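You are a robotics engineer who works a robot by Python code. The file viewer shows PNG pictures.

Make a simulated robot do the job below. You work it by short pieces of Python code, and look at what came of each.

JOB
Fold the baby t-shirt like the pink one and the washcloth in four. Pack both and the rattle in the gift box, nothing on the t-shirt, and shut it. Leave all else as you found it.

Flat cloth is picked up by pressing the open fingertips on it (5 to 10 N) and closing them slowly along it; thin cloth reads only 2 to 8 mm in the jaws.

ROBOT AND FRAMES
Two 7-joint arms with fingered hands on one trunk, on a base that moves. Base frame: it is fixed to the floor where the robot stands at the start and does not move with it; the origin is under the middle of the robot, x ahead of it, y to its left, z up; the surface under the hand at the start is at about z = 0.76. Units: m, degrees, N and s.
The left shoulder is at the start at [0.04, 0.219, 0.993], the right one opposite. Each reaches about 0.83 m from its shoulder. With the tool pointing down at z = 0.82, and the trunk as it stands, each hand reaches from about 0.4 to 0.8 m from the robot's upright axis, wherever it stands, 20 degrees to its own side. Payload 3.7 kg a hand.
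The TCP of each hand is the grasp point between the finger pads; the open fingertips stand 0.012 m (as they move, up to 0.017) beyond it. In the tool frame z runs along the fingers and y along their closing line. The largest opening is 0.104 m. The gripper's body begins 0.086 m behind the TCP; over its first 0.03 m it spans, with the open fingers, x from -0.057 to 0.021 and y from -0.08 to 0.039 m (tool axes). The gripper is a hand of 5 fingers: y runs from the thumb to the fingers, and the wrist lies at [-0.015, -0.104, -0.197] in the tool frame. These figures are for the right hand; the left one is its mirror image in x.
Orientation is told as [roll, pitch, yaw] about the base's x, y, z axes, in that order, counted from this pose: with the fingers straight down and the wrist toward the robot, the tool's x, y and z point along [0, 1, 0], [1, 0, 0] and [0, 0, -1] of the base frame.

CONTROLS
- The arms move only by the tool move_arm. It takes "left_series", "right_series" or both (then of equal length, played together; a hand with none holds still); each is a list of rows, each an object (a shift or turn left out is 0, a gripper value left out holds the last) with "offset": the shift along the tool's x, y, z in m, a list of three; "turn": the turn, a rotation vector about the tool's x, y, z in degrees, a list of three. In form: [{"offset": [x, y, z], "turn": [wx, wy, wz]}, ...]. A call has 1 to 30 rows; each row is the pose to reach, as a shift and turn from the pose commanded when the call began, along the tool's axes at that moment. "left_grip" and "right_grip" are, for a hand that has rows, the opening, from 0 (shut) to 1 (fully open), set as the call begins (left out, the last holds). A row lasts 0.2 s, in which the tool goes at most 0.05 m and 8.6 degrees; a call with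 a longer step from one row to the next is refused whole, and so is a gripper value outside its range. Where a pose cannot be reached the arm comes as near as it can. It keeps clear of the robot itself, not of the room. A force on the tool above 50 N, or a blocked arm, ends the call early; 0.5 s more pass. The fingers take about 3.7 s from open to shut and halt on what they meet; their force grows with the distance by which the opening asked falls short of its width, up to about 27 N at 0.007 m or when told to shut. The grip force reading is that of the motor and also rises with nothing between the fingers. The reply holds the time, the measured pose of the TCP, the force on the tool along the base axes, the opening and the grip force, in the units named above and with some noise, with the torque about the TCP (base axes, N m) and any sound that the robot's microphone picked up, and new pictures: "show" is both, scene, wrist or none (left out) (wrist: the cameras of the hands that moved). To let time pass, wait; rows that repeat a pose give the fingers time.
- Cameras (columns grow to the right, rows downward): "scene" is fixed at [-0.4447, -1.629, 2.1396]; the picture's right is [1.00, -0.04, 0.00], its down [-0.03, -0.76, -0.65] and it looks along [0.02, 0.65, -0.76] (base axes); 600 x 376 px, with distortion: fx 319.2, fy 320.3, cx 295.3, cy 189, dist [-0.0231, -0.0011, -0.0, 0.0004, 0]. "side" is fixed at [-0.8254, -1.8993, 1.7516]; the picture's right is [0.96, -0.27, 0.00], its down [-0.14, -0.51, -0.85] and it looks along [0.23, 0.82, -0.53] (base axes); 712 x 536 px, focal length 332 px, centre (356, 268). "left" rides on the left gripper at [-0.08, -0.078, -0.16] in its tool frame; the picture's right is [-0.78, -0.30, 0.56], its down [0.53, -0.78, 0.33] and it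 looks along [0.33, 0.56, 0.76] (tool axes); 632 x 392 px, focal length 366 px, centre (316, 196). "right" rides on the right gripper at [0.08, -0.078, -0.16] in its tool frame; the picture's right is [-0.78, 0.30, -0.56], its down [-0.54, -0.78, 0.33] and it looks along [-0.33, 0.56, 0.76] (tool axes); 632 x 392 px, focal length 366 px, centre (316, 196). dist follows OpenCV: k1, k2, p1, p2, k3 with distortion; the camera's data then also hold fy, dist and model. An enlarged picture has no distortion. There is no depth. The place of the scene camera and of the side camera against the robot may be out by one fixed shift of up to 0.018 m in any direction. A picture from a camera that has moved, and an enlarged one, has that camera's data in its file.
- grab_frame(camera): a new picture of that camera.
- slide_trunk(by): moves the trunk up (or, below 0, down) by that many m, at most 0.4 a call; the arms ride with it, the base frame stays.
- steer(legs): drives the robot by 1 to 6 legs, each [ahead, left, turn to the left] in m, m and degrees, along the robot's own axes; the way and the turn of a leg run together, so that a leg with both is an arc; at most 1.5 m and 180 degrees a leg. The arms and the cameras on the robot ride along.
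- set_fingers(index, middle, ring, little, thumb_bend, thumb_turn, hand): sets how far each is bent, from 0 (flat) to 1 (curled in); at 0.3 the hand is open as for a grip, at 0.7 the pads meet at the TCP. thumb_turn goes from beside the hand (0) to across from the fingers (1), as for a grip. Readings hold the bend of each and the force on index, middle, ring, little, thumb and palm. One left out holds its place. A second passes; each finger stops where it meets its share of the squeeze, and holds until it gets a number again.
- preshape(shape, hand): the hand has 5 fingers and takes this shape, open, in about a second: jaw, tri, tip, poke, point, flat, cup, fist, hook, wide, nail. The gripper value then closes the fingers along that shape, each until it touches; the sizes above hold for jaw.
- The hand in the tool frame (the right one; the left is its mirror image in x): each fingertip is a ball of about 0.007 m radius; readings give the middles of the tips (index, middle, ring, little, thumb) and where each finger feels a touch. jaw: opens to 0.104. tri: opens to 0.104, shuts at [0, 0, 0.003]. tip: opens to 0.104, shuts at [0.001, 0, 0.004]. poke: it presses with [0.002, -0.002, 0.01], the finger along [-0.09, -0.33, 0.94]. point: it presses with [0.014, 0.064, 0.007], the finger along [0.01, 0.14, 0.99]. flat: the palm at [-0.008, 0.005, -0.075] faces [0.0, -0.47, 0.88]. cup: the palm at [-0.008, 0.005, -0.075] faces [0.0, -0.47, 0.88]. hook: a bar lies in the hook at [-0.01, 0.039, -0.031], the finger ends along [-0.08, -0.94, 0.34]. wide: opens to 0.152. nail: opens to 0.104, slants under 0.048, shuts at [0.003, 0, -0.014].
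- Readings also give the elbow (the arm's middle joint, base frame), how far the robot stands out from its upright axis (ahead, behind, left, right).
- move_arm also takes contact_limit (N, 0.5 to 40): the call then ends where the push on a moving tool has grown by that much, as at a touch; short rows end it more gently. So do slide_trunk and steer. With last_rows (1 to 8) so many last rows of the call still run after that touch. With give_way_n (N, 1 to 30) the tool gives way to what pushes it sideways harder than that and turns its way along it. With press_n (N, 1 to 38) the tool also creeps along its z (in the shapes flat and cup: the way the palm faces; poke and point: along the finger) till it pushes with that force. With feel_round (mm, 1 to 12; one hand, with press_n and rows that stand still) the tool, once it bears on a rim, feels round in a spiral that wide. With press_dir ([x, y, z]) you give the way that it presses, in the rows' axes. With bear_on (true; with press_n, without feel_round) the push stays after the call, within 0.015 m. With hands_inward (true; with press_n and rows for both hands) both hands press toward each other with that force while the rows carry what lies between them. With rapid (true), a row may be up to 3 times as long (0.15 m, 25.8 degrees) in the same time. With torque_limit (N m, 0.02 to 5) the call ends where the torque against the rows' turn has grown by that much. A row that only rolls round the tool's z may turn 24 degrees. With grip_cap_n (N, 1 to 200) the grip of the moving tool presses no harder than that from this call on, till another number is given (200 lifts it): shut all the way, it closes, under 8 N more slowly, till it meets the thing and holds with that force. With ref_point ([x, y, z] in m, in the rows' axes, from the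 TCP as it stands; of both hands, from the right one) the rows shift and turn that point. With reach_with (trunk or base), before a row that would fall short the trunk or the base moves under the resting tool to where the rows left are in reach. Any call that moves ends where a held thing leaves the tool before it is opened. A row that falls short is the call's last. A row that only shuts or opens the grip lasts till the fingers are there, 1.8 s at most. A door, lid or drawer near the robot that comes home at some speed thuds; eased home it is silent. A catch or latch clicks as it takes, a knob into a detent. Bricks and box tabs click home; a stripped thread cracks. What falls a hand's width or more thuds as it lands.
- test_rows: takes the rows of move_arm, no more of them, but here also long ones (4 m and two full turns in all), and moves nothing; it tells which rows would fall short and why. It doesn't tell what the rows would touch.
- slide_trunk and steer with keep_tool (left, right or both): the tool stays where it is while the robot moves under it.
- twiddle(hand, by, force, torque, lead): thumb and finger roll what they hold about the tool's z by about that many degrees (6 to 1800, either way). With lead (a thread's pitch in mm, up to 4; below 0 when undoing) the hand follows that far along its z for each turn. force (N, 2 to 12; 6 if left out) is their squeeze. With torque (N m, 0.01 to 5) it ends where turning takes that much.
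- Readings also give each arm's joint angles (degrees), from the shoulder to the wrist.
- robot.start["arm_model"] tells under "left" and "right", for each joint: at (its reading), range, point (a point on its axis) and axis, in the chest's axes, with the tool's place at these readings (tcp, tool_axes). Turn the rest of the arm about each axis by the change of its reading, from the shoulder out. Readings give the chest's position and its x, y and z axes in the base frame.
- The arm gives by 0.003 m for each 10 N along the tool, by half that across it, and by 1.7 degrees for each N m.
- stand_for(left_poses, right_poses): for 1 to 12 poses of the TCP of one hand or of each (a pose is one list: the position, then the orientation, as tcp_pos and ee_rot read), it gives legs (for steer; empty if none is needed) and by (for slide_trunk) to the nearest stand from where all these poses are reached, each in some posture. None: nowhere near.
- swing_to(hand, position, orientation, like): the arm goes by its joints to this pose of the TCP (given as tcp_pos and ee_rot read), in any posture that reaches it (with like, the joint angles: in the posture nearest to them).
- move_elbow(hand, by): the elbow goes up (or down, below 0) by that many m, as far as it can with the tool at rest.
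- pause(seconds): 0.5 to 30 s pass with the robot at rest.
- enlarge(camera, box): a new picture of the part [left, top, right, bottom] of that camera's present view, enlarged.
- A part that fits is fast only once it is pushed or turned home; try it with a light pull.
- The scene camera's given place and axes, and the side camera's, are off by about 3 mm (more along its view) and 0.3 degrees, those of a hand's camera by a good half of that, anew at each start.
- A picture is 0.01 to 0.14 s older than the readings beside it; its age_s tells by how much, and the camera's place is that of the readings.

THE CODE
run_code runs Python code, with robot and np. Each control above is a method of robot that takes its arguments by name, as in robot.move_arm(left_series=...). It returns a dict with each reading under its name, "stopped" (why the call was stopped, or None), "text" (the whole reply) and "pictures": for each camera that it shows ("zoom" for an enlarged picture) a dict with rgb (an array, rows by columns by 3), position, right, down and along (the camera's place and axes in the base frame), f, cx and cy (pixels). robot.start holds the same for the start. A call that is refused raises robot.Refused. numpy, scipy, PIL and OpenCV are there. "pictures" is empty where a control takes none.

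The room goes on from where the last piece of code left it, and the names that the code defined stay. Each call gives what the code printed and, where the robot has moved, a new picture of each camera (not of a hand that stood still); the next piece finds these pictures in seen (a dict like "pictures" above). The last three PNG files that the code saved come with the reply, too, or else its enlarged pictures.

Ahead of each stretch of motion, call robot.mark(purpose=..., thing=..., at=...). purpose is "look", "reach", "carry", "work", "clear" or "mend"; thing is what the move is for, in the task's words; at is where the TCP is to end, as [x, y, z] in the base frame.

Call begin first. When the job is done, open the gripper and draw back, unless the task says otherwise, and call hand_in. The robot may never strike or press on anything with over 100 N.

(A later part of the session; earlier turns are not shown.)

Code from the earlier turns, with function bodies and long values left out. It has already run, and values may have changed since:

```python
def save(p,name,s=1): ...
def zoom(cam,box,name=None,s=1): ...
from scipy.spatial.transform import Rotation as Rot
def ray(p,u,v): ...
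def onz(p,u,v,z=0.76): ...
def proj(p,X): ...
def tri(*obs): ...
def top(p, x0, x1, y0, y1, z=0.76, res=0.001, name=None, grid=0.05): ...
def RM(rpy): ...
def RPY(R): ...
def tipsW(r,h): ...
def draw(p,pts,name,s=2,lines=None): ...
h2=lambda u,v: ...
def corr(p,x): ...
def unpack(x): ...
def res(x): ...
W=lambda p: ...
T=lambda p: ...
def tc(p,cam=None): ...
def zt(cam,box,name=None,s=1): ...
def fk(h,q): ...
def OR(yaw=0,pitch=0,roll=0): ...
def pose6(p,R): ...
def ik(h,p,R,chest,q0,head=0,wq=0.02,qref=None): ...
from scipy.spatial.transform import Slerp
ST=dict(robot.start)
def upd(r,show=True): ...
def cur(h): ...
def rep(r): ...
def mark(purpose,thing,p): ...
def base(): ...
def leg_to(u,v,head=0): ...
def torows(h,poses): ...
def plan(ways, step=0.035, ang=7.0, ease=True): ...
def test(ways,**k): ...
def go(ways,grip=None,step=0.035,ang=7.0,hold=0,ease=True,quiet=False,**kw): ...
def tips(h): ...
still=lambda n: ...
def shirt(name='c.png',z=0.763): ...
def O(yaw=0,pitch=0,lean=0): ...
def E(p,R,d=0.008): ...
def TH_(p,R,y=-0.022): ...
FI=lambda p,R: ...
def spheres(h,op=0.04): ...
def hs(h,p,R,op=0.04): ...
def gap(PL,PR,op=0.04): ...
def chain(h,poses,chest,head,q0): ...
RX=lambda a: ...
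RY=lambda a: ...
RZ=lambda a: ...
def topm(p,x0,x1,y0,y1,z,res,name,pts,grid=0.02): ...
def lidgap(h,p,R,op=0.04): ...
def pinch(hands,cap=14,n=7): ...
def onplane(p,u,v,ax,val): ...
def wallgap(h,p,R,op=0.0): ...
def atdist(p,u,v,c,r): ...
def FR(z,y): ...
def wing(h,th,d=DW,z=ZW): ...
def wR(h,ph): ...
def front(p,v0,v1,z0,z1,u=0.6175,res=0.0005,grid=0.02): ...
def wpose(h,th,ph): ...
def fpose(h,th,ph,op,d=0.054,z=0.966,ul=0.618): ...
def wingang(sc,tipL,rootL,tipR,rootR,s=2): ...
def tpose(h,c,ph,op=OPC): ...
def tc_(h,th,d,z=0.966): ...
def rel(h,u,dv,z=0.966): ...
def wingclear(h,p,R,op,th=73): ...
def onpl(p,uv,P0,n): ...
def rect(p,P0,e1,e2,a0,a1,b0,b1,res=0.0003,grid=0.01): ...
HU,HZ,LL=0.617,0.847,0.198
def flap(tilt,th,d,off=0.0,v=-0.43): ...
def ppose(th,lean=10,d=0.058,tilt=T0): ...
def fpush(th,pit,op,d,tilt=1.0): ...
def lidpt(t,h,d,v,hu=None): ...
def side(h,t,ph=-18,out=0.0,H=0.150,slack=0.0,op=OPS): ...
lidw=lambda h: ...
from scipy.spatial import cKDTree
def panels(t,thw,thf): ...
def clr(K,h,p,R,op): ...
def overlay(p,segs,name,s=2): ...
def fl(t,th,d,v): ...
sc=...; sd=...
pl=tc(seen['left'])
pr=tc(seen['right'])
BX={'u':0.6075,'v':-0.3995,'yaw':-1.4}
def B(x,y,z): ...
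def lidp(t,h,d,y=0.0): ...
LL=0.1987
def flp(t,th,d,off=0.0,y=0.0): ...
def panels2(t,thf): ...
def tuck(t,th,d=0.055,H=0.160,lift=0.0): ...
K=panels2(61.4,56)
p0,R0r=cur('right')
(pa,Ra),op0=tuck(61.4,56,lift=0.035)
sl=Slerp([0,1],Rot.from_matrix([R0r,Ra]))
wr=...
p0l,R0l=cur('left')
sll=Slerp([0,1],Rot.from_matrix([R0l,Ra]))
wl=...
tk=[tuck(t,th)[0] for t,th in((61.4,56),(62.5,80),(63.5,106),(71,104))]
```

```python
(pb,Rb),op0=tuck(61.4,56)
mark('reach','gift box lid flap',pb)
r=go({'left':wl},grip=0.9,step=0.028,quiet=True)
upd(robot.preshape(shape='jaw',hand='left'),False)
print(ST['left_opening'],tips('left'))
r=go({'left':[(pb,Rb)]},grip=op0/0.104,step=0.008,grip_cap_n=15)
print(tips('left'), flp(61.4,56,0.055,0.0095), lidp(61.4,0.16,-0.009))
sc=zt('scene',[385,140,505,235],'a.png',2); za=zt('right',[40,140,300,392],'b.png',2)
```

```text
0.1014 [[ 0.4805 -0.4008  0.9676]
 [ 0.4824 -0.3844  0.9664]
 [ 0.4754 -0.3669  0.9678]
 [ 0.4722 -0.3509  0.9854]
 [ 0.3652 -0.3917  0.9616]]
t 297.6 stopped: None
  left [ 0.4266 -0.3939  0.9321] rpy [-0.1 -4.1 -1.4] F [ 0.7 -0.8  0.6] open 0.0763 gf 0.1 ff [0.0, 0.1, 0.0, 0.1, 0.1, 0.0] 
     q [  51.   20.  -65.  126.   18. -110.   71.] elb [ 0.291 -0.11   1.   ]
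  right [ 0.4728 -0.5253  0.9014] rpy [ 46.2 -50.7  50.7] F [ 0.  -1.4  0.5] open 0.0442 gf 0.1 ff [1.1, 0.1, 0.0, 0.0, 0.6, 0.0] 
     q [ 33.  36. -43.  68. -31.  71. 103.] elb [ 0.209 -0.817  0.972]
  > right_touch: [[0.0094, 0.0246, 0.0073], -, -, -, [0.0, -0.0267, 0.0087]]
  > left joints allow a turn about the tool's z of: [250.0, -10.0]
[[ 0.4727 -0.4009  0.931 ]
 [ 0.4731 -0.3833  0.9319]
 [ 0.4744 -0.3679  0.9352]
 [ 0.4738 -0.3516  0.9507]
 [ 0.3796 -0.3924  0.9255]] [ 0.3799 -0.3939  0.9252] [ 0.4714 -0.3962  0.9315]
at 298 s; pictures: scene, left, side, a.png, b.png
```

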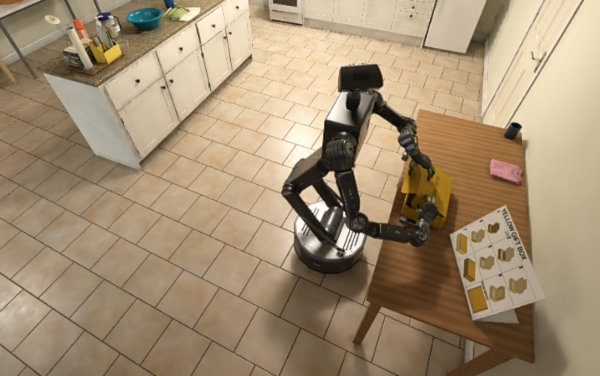

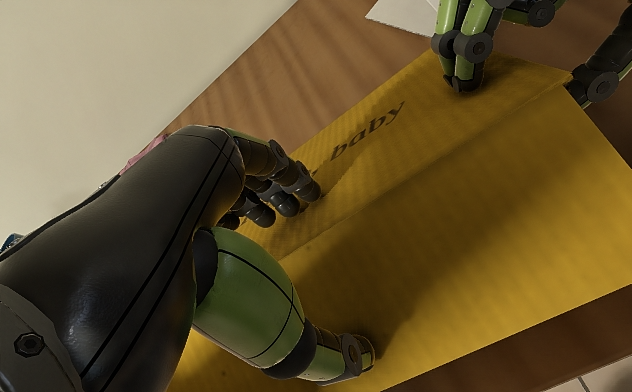

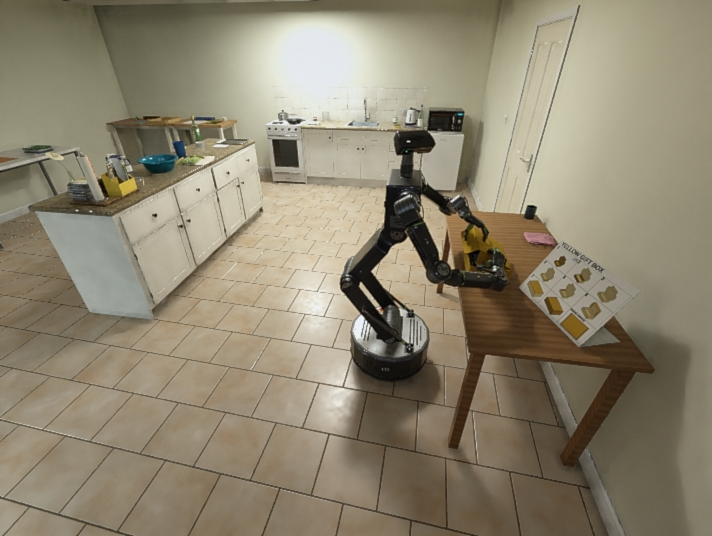

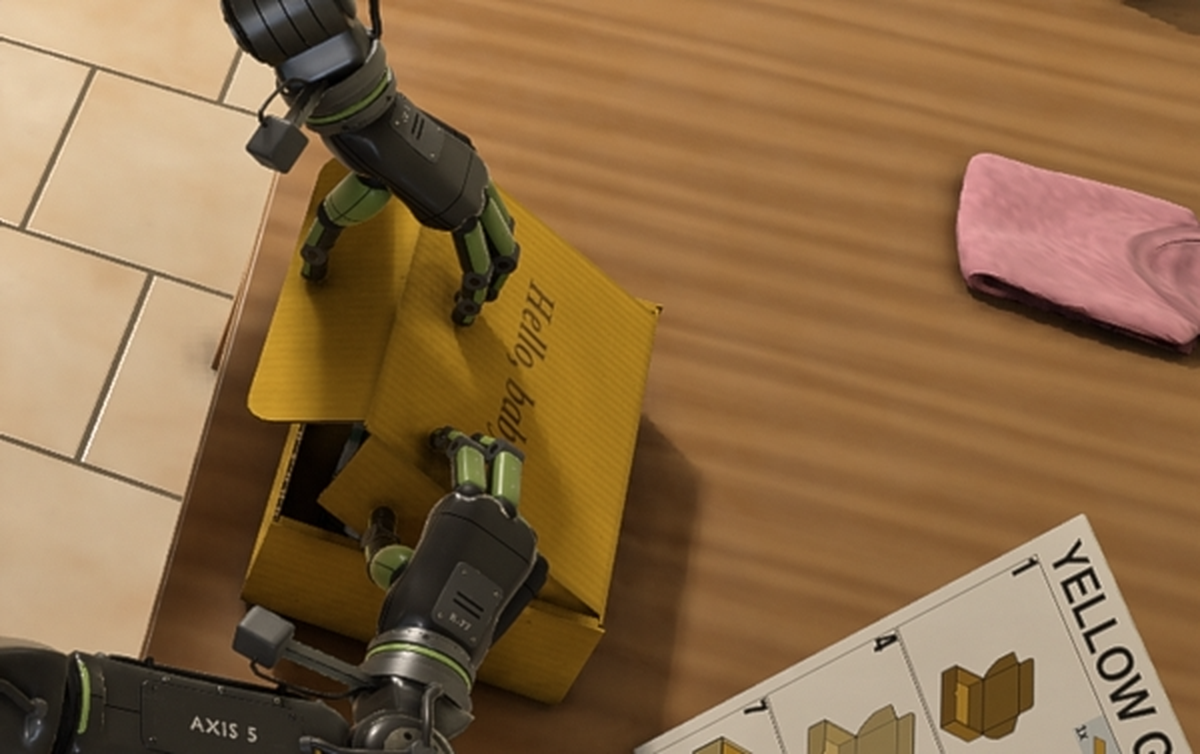

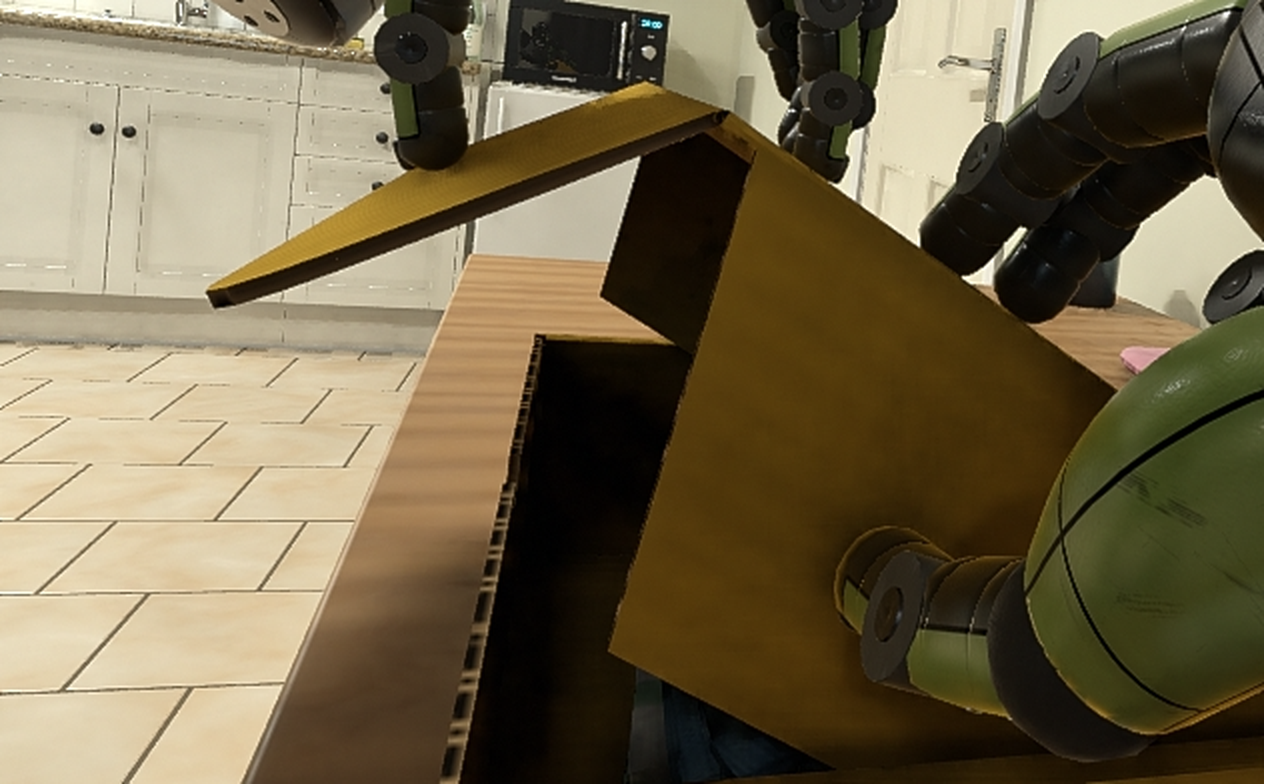

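```python
def tk_(th,t=None):
    f=(th-56)/50; return tuck(61.6+1.0*f if t is None else t,th,0.055-0.002*f,0.159+0.004*f)
mark('work','gift box lid flap',tk_(107)[0][0])
r=go({'left':[tk_(th)[0] for th in (65,74,82)]},grip=(tk_(82)[1]-0.002)/0.104,step=0.01,ang=6.5,ease=False)
print(tips('left'))
if not r['stopped']:
    r=go({'left':[tk_(th)[0] for th in (91,99,107)]},grip=(tk_(107)[1]-0.003)/0.104,step=0.01,ang=6.5,ease=False)
    print(tips('left'))
sc=zt('scene',[385,140,505,235],'a.png',2); za=zt('right',[40,140,300,392],'b.png',2); sd=zt('side',[455,215,535,295],'c.png')
```

```text
t 298.7 stopped: None
  left [ 0.4289 -0.3964  0.9195] rpy [ -0.2 -20.6  -1.6] F [-1.4  1.6  1.3] open 0.0658 gf 5.4 ff [1.0, 1.0, 0.3, 0.0, 2.5, 0.1] 
     q [  48.   23.  -78.  130.   -4. -104.   77.] elb [ 0.277 -0.096  0.988]
  right [ 0.4726 -0.5249  0.901 ] rpy [ 46.1 -50.7  51. ] F [-0.8  0.2 -0.7] open 0.0438 gf 0.1 ff [0.0, 0.0, 0.1, 0.0, 1.1, 0.0] 
     q [ 33.  36. -43.  68. -31.  71. 103.] elb [ 0.205 -0.816  0.971]
  > left_touch: [[-0.0064, 0.0355, 0.0076], [0.0115, 0.0359, 0.0081], [0.0273, 0.0329, 0.0035], -, [0.0006, -0.0359, 0.0088]]
  > right_touch: [-, -, -, -, [-0.0005, -0.0273, 0.0094]]
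  > left joints allow a turn about the tool's z of: [290.0, -40.0]
[[ 0.4673 -0.404   0.9302]
 [ 0.4695 -0.3866  0.9304]
 [ 0.4651 -0.3702  0.9321]
 [ 0.4626 -0.3538  0.9443]
 [ 0.3938 -0.3947  0.9026]]
t 299.8 stopped: None
  left [ 0.4362 -0.3961  0.9119] rpy [  0.4 -37.4  -1.2] F [-0.7  0.8  1.2] open 0.0534 gf 5.4 ff [1.7, 1.2, 0.0, 0.1, 3.3, 0.0] 
     q [ 45.  25. -89. 127. -30. -99.  83.] elb [ 0.26  -0.086  0.972]
  right [ 0.4727 -0.5249  0.9011] rpy [ 46.1 -50.7  51. ] F [ 1.2 -0.9 -0.3] open 0.0432 gf 0.0 ff [0.0, 0.0, 0.0, 0.0, 0.6, 0.0] 
     q [ 33.  36. -43.  68. -31.  71. 103.] elb [ 0.205 -0.816  0.971]
  > left_touch: [[-0.006, 0.0288, 0.007], [0.011, 0.0284, 0.0058], -, -, [0.0011, -0.0303, 0.0072]]
  > right_touch: [-, -, -, -, [0.0003, -0.0262, 0.0094]]
  > left joints allow a turn about the tool's z of: [120.0, -60.0]
[[ 0.4657 -0.4028  0.9297]
 [ 0.4662 -0.3855  0.9302]
 [ 0.4641 -0.3693  0.9336]
 [ 0.4545 -0.3535  0.9414]
 [ 0.4114 -0.3938  0.8892]]
at 300 s; pictures: scene, left, side, a.png, b.png, c.png
```

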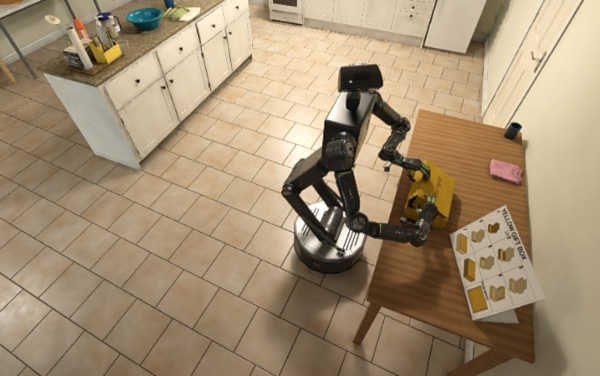

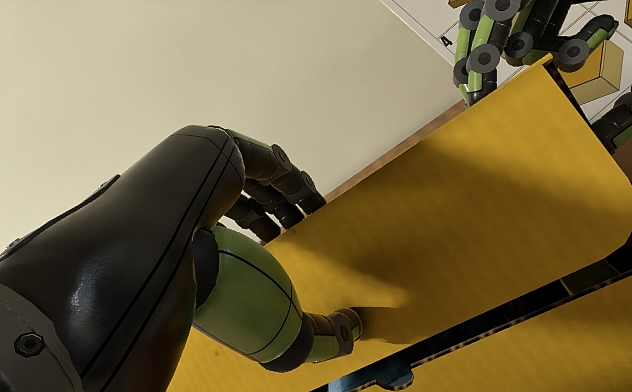

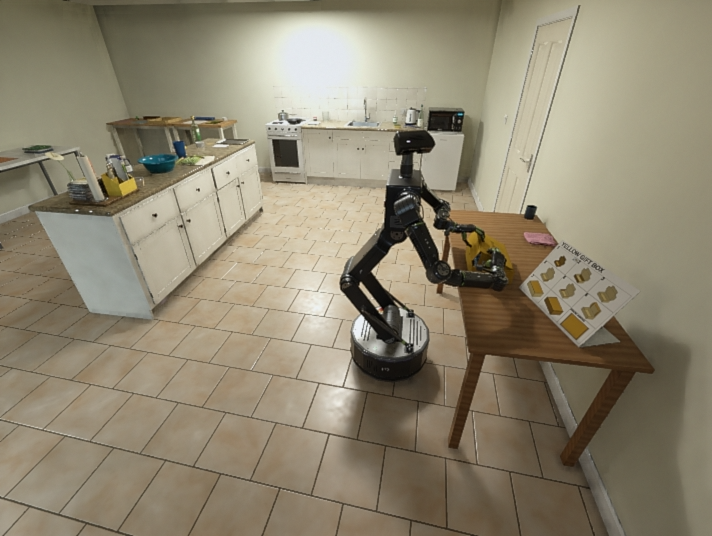

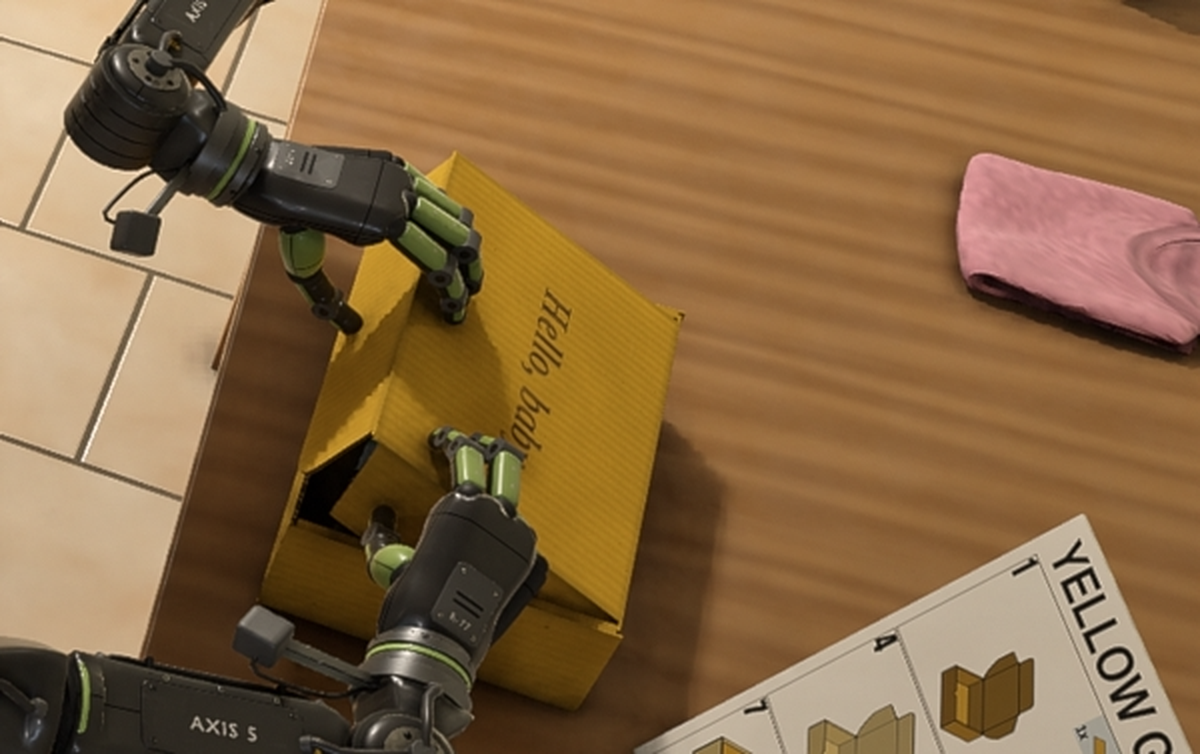

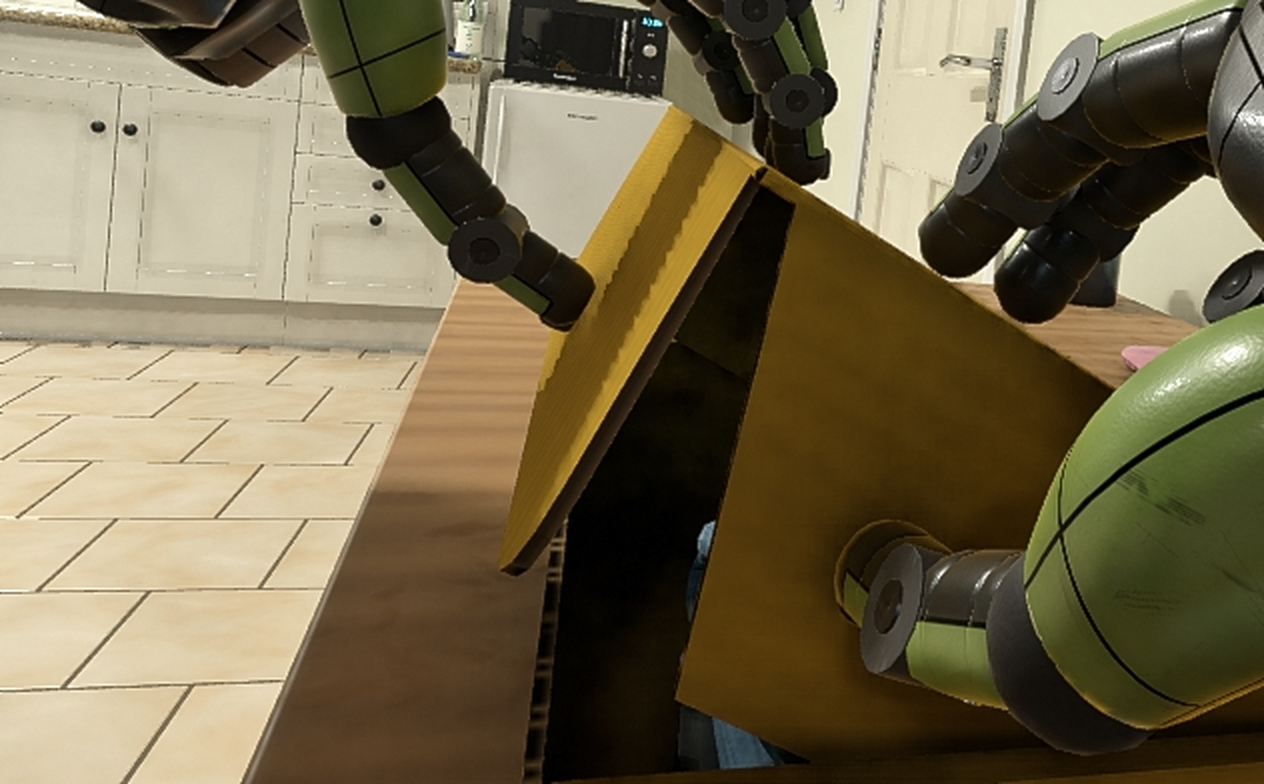

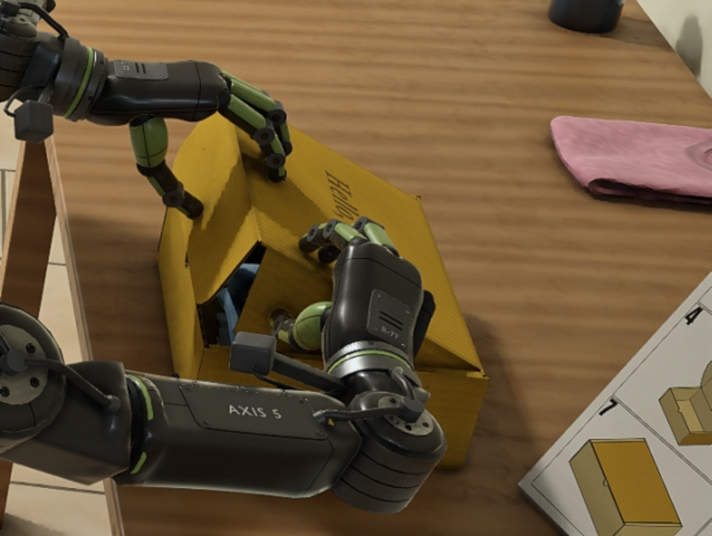

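```python
sc=zt('scene',[385,140,505,235],'a.png',2); za=zt('right',[40,140,300,392],'b.png',2)
pl=tc(robot.grab_frame(camera='left')['pictures']['left']); pr=tc(robot.grab_frame(camera='right')['pictures']['right'])
for nm,uv in (('FR',(292,527)),('BR',(623,635)),('BL',(683,313))): print(nm,onz(sc,*h2(*uv),0.847))
for uv in ((535,780),(555,600)): print('wall',onz(za,*h2(*uv),0.847))
for uv in ((600,780),(1000,750)): print('right wall inner edge',onz(za,*h2(*uv),0.847))
for uv in ((412,366),(630,275)): print('wall L',onz(pl,*uv,0.847))
print('crease R',tri((za,*h2(764,172)),(sc,*h2(374,437))))
print('tip R',tri((za,*h2(512,572)),(sc,*h2(302,462))))
print(tips('right'),tips('left'))
```

```text
FR [ 0.4113 -0.5423  0.847 ]
BR [ 0.616  -0.5475  0.847 ]
BL [ 0.6264 -0.251   0.847 ]
wall [ 0.4112 -0.5426  0.847 ]
wall [ 0.4135 -0.4866  0.847 ]
right wall inner edge [ 0.4197 -0.5439  0.847 ]
right wall inner edge [ 0.4795 -0.5455  0.847 ]
wall L [ 0.4158 -0.4032  0.847 ]
wall L [ 0.4111 -0.5067  0.847 ]
crease R (array([ 0.4363, -0.5264,  0.9327]), [0.0001, 0.0001])
tip R (array([ 0.4061, -0.4939,  0.8558]), [0.0006, 0.0006])
[[ 0.4756 -0.5074  0.9259]
 [ 0.4923 -0.5069  0.9178]
 [ 0.505  -0.5763  0.9079]
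 [ 0.515  -0.5824  0.9061]
 [ 0.4602 -0.5362  0.8771]] [[ 0.4657 -0.4028  0.9297]
 [ 0.4662 -0.3855  0.9302]
 [ 0.4641 -0.3693  0.9336]
 [ 0.4545 -0.3535  0.9414]
 [ 0.4114 -0.3938  0.8892]]
at 300 s; pictures: a.png, b.png
```

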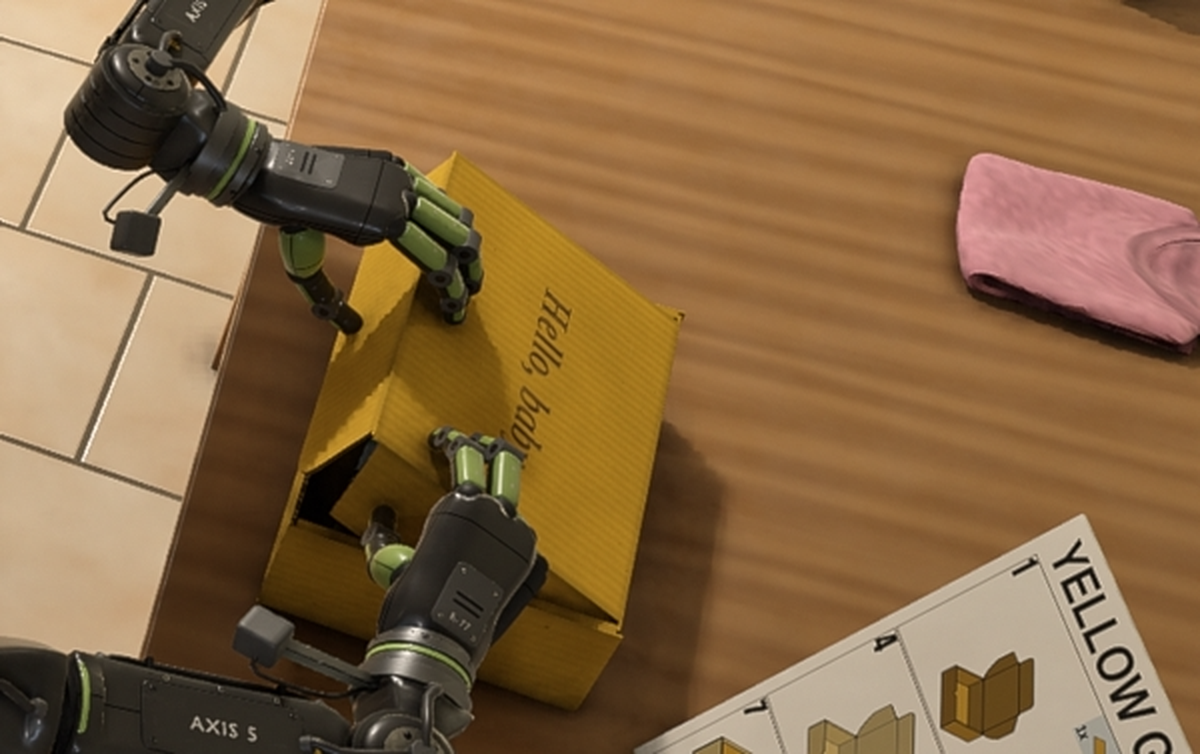

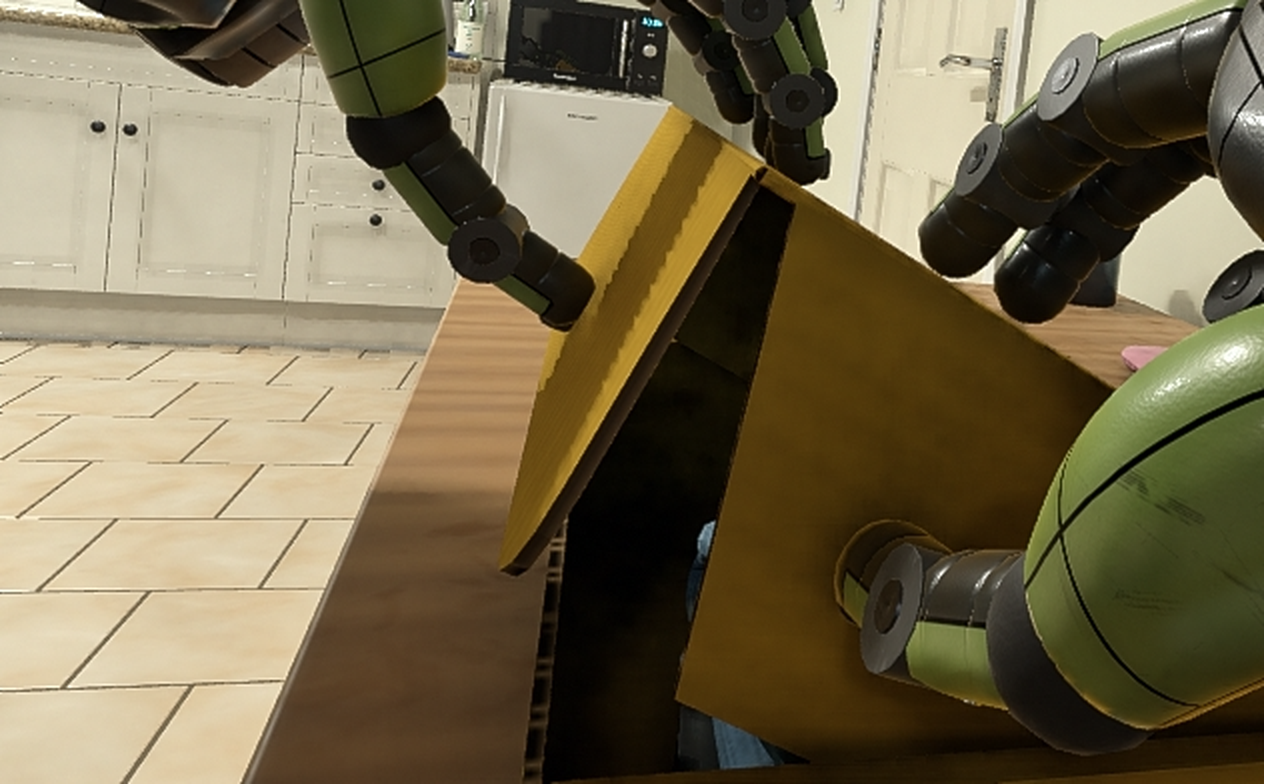

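```python
BX.update(u=0.6193,v=-0.3995,yaw=-2.2)
p,R=cur('right'); pn=p+np.array((0.004,0.0015,-0.012))
mark('work','gift box',pn)
r=go({'right':[(pn,R)]},grip=0.066/0.104,step=0.004,ease=False)
print(tips('right'))
upd(robot.move_arm(right_series=still(3),press_n=5,press_dir=[float(x) for x in R.T@np.array((0,0,-1.0))],bear_on=True))
print(tips('right'),tips('left'))
sc=zt('scene',[385,140,505,235],'a.png',2); za=zt('right',[40,140,400,392],'b.png',2); sd=zt('side',[455,215,535,295],'c.png')
```

```text
t 301.1 stopped: None
  left [ 0.4358 -0.3957  0.9115] rpy [  0.3 -37.3  -1.2] F [0.  0.2 1.3] open 0.0504 gf 0.7 ff [0.5, 0.9, 0.1, 0.0, 2.5, 0.0] 
     q [  45.   25.  -89.  127.  -30. -100.   83.] elb [ 0.26  -0.086  0.972]
  right [ 0.4743 -0.5225  0.8885] rpy [ 46.1 -50.6  50.8] F [-0.2  0.   0.2] open 0.066 gf 0.0 ff [0.0, 0.1, 0.1, 0.0, 0.0, 0.0] 
     q [ 34.  34. -43.  64. -31.  73. 102.] elb [ 0.215 -0.809  0.967]
  > left_touch: [[-0.006, 0.027, 0.0073], [0.0112, 0.0266, 0.0067], -, -, [0.0002, -0.0297, 0.0087]]
  > right joints allow a turn about the tool's z of: [60.0, -50.0]
[[ 0.4816 -0.4994  0.9211]
 [ 0.4977 -0.4995  0.9134]
 [ 0.5064 -0.574   0.8953]
 [ 0.5163 -0.5801  0.8935]
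 [ 0.4575 -0.5394  0.8554]]
t 301.8 stopped: None
  left [ 0.4356 -0.3958  0.9115] rpy [  0.3 -37.3  -1.2] F [-1.7  0.4  1.3] open 0.0504 gf 0.8 ff [0.3, 0.7, 0.0, 0.1, 2.4, 0.0] 
     q [ 45.  25. -89. 127. -30. -99.  83.] elb [ 0.26  -0.086  0.972]
  right [ 0.4753 -0.5234  0.8859] rpy [ 46.1 -50.6  50.8] F [ 0.5 -1.8  2.9] open 0.0641 gf 0.0 ff [0.1, 0.0, 0.0, 0.0, 2.9, 0.1] 
     q [ 34.  34. -43.  63. -31.  73. 101.] elb [ 0.213 -0.808  0.969]
  > left_mean force: [-0.87, 1.08, 1.46]
  > left_touch: [-, [0.0105, 0.0272, 0.0075], -, -, [0.0002, -0.0311, 0.0084]]
  > right_mean force: [-0.36, -0.53, 1.24]
  > right_still pressing with: 5
  > right_touch: [-, -, -, -, [-0.0047, -0.0424, 0.0104]]
  > right joints allow a turn about the tool's z of: [60.0, -50.0]
[[ 0.4827 -0.5002  0.9185]
 [ 0.4988 -0.5004  0.9108]
 [ 0.5074 -0.5749  0.8927]
 [ 0.5174 -0.581   0.8909]
 [ 0.4577 -0.5401  0.8542]] [[ 0.4642 -0.4023  0.9281]
 [ 0.4642 -0.3851  0.929 ]
 [ 0.4633 -0.3692  0.9326]
 [ 0.4523 -0.3528  0.9388]
 [ 0.4102 -0.3949  0.888 ]]
at 302 s; pictures: scene, right, side, a.png, b.png, c.png
```

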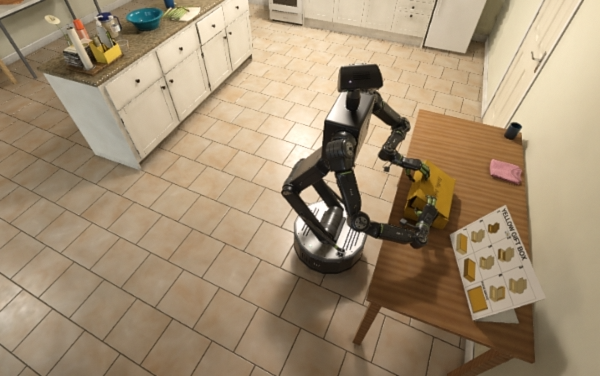

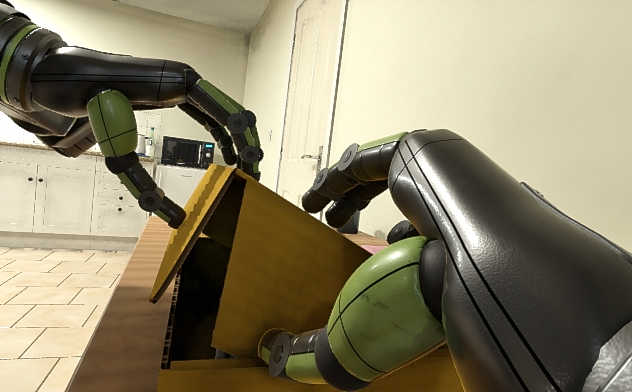

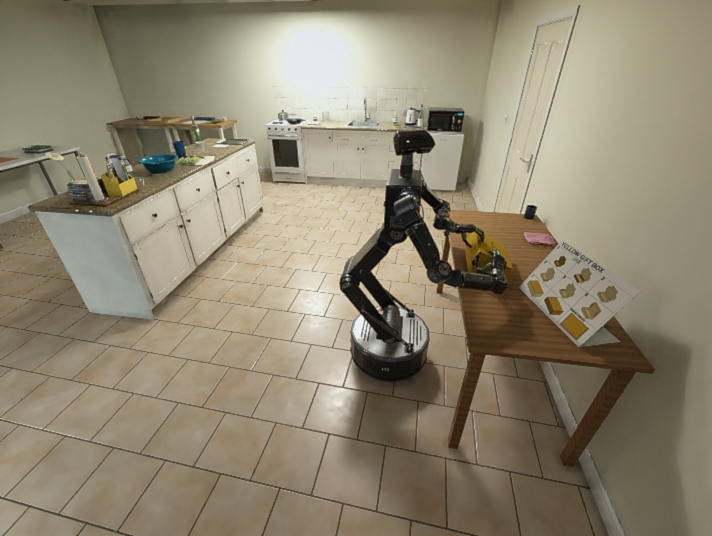

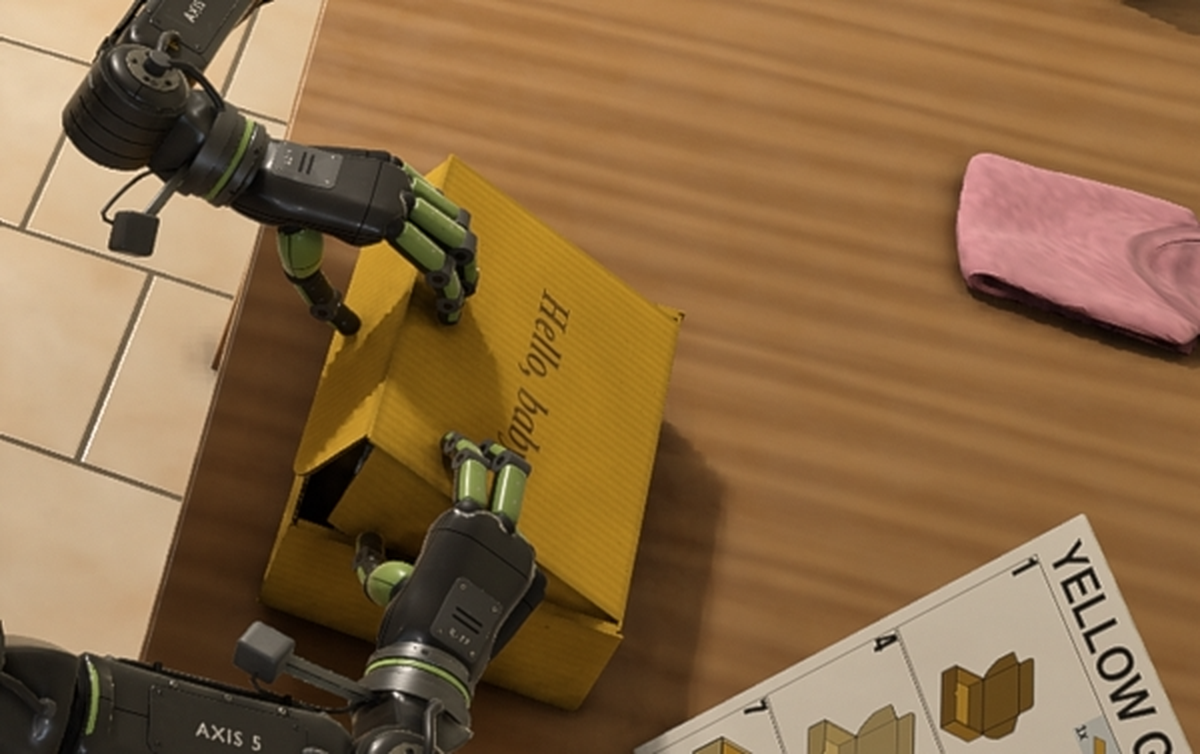

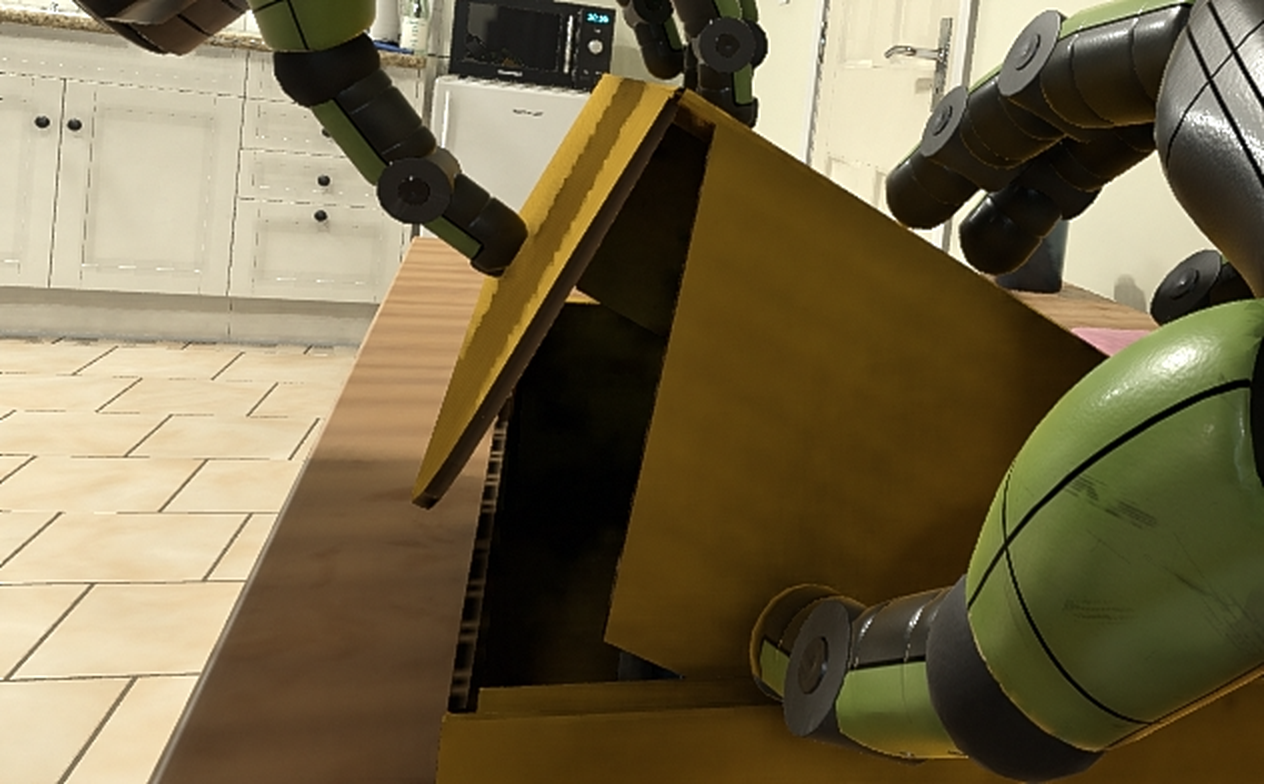

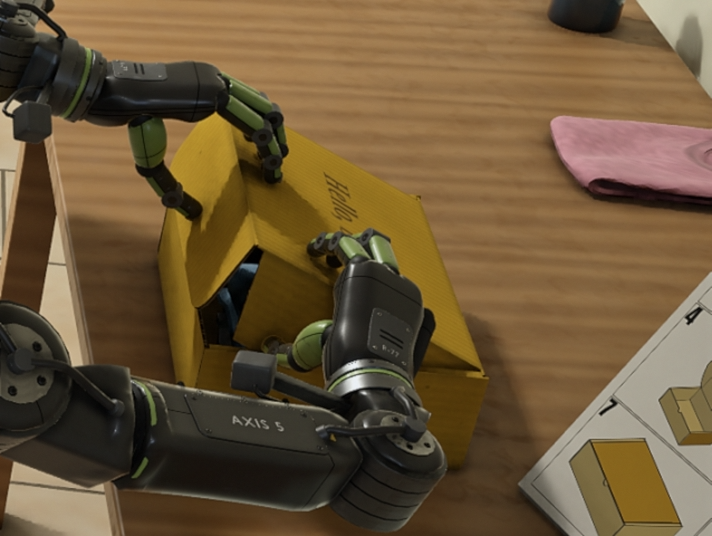

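```python
from scipy.optimize import least_squares
def state():
    tp=tips('left'); cf=tp[:2].mean(0); ct=tp[4]
    s=least_squares(lambda x:np.r_[(lidp(x[0],x[1],-0.009)-cf)[[0,2]],(flp(x[0],x[2],x[3],0.0095)-ct)[[0,2]]],[64,0.17,92,0.053],x_scale=[100,1,100,1]).x
    return s
s=state(); print(s)
ws=[tuck(s[0]-0.8*f,s[2]+(106-s[2])*f,s[3]-0.0005*f,s[1]+0.001*f) for f in (0.33,0.66,1)]
print([round(w[1],4) for w in ws], ws[-1][0][0]-cur('left')[0])
mark('work','gift box lid flap',ws[-1][0][0])
r=go({'left':[w[0] for w in ws]},grip=(ws[-1][1]-0.002)/0.104,step=0.004,ang=3.5,ease=False)
print(state(),tips('left'))
sc=zt('scene',[385,140,505,235],'a.png',2); za=zt('right',[40,140,400,392],'b.png',2); sd=zt('side',[455,215,535,295],'c.png')
```

```text
[65.2247  0.1751 91.1816  0.0502]
[np.float64(0.0518), np.float64(0.05), np.float64(0.0481)] [ 0.0051  0.0032 -0.0007]
t 303.1 stopped: None
  left [ 0.4409 -0.3923  0.9115] rpy [  0.1 -47.4  -2.5] F [-3.   0.9  0.6] open 0.0414 gf 1.6 ff [0.3, 0.5, 0.1, 0.0, 2.7, 0.0] 
     q [ 44.  27. -95. 124. -43. -96.  88.] elb [ 0.249 -0.073  0.974]
  right [ 0.4769 -0.5242  0.8828] rpy [ 46.1 -50.8  50.7] F [1.7 0.4 1.7] open 0.0597 gf 0.1 ff [0.2, 1.4, 0.0, 0.1, 0.9, 0.0] 
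     q [ 34.  34. -43.  63. -31.  73. 101.] elb [ 0.214 -0.804  0.967]
  > left_touch: [-, [0.0111, 0.0212, 0.0061], -, -, [-0.0023, -0.0299, 0.0115]]
  > right_still pressing with: 5
  > right_touch: [-, [-0.009, 0.0327, 0.0066], -, -, [-0.0037, -0.0383, 0.0078]]
  > left joints allow a turn about the tool's z of: [140.0, -80.0]
[ 65.4366   0.1773 109.5967   0.0405] [[ 0.461  -0.3991  0.9293]
 [ 0.4629 -0.3816  0.9284]
 [ 0.4642 -0.3663  0.9334]
 [ 0.451  -0.3501  0.9384]
 [ 0.4258 -0.3902  0.8901]]
at 303 s; pictures: scene, left, side, a.png, b.png, c.png
```

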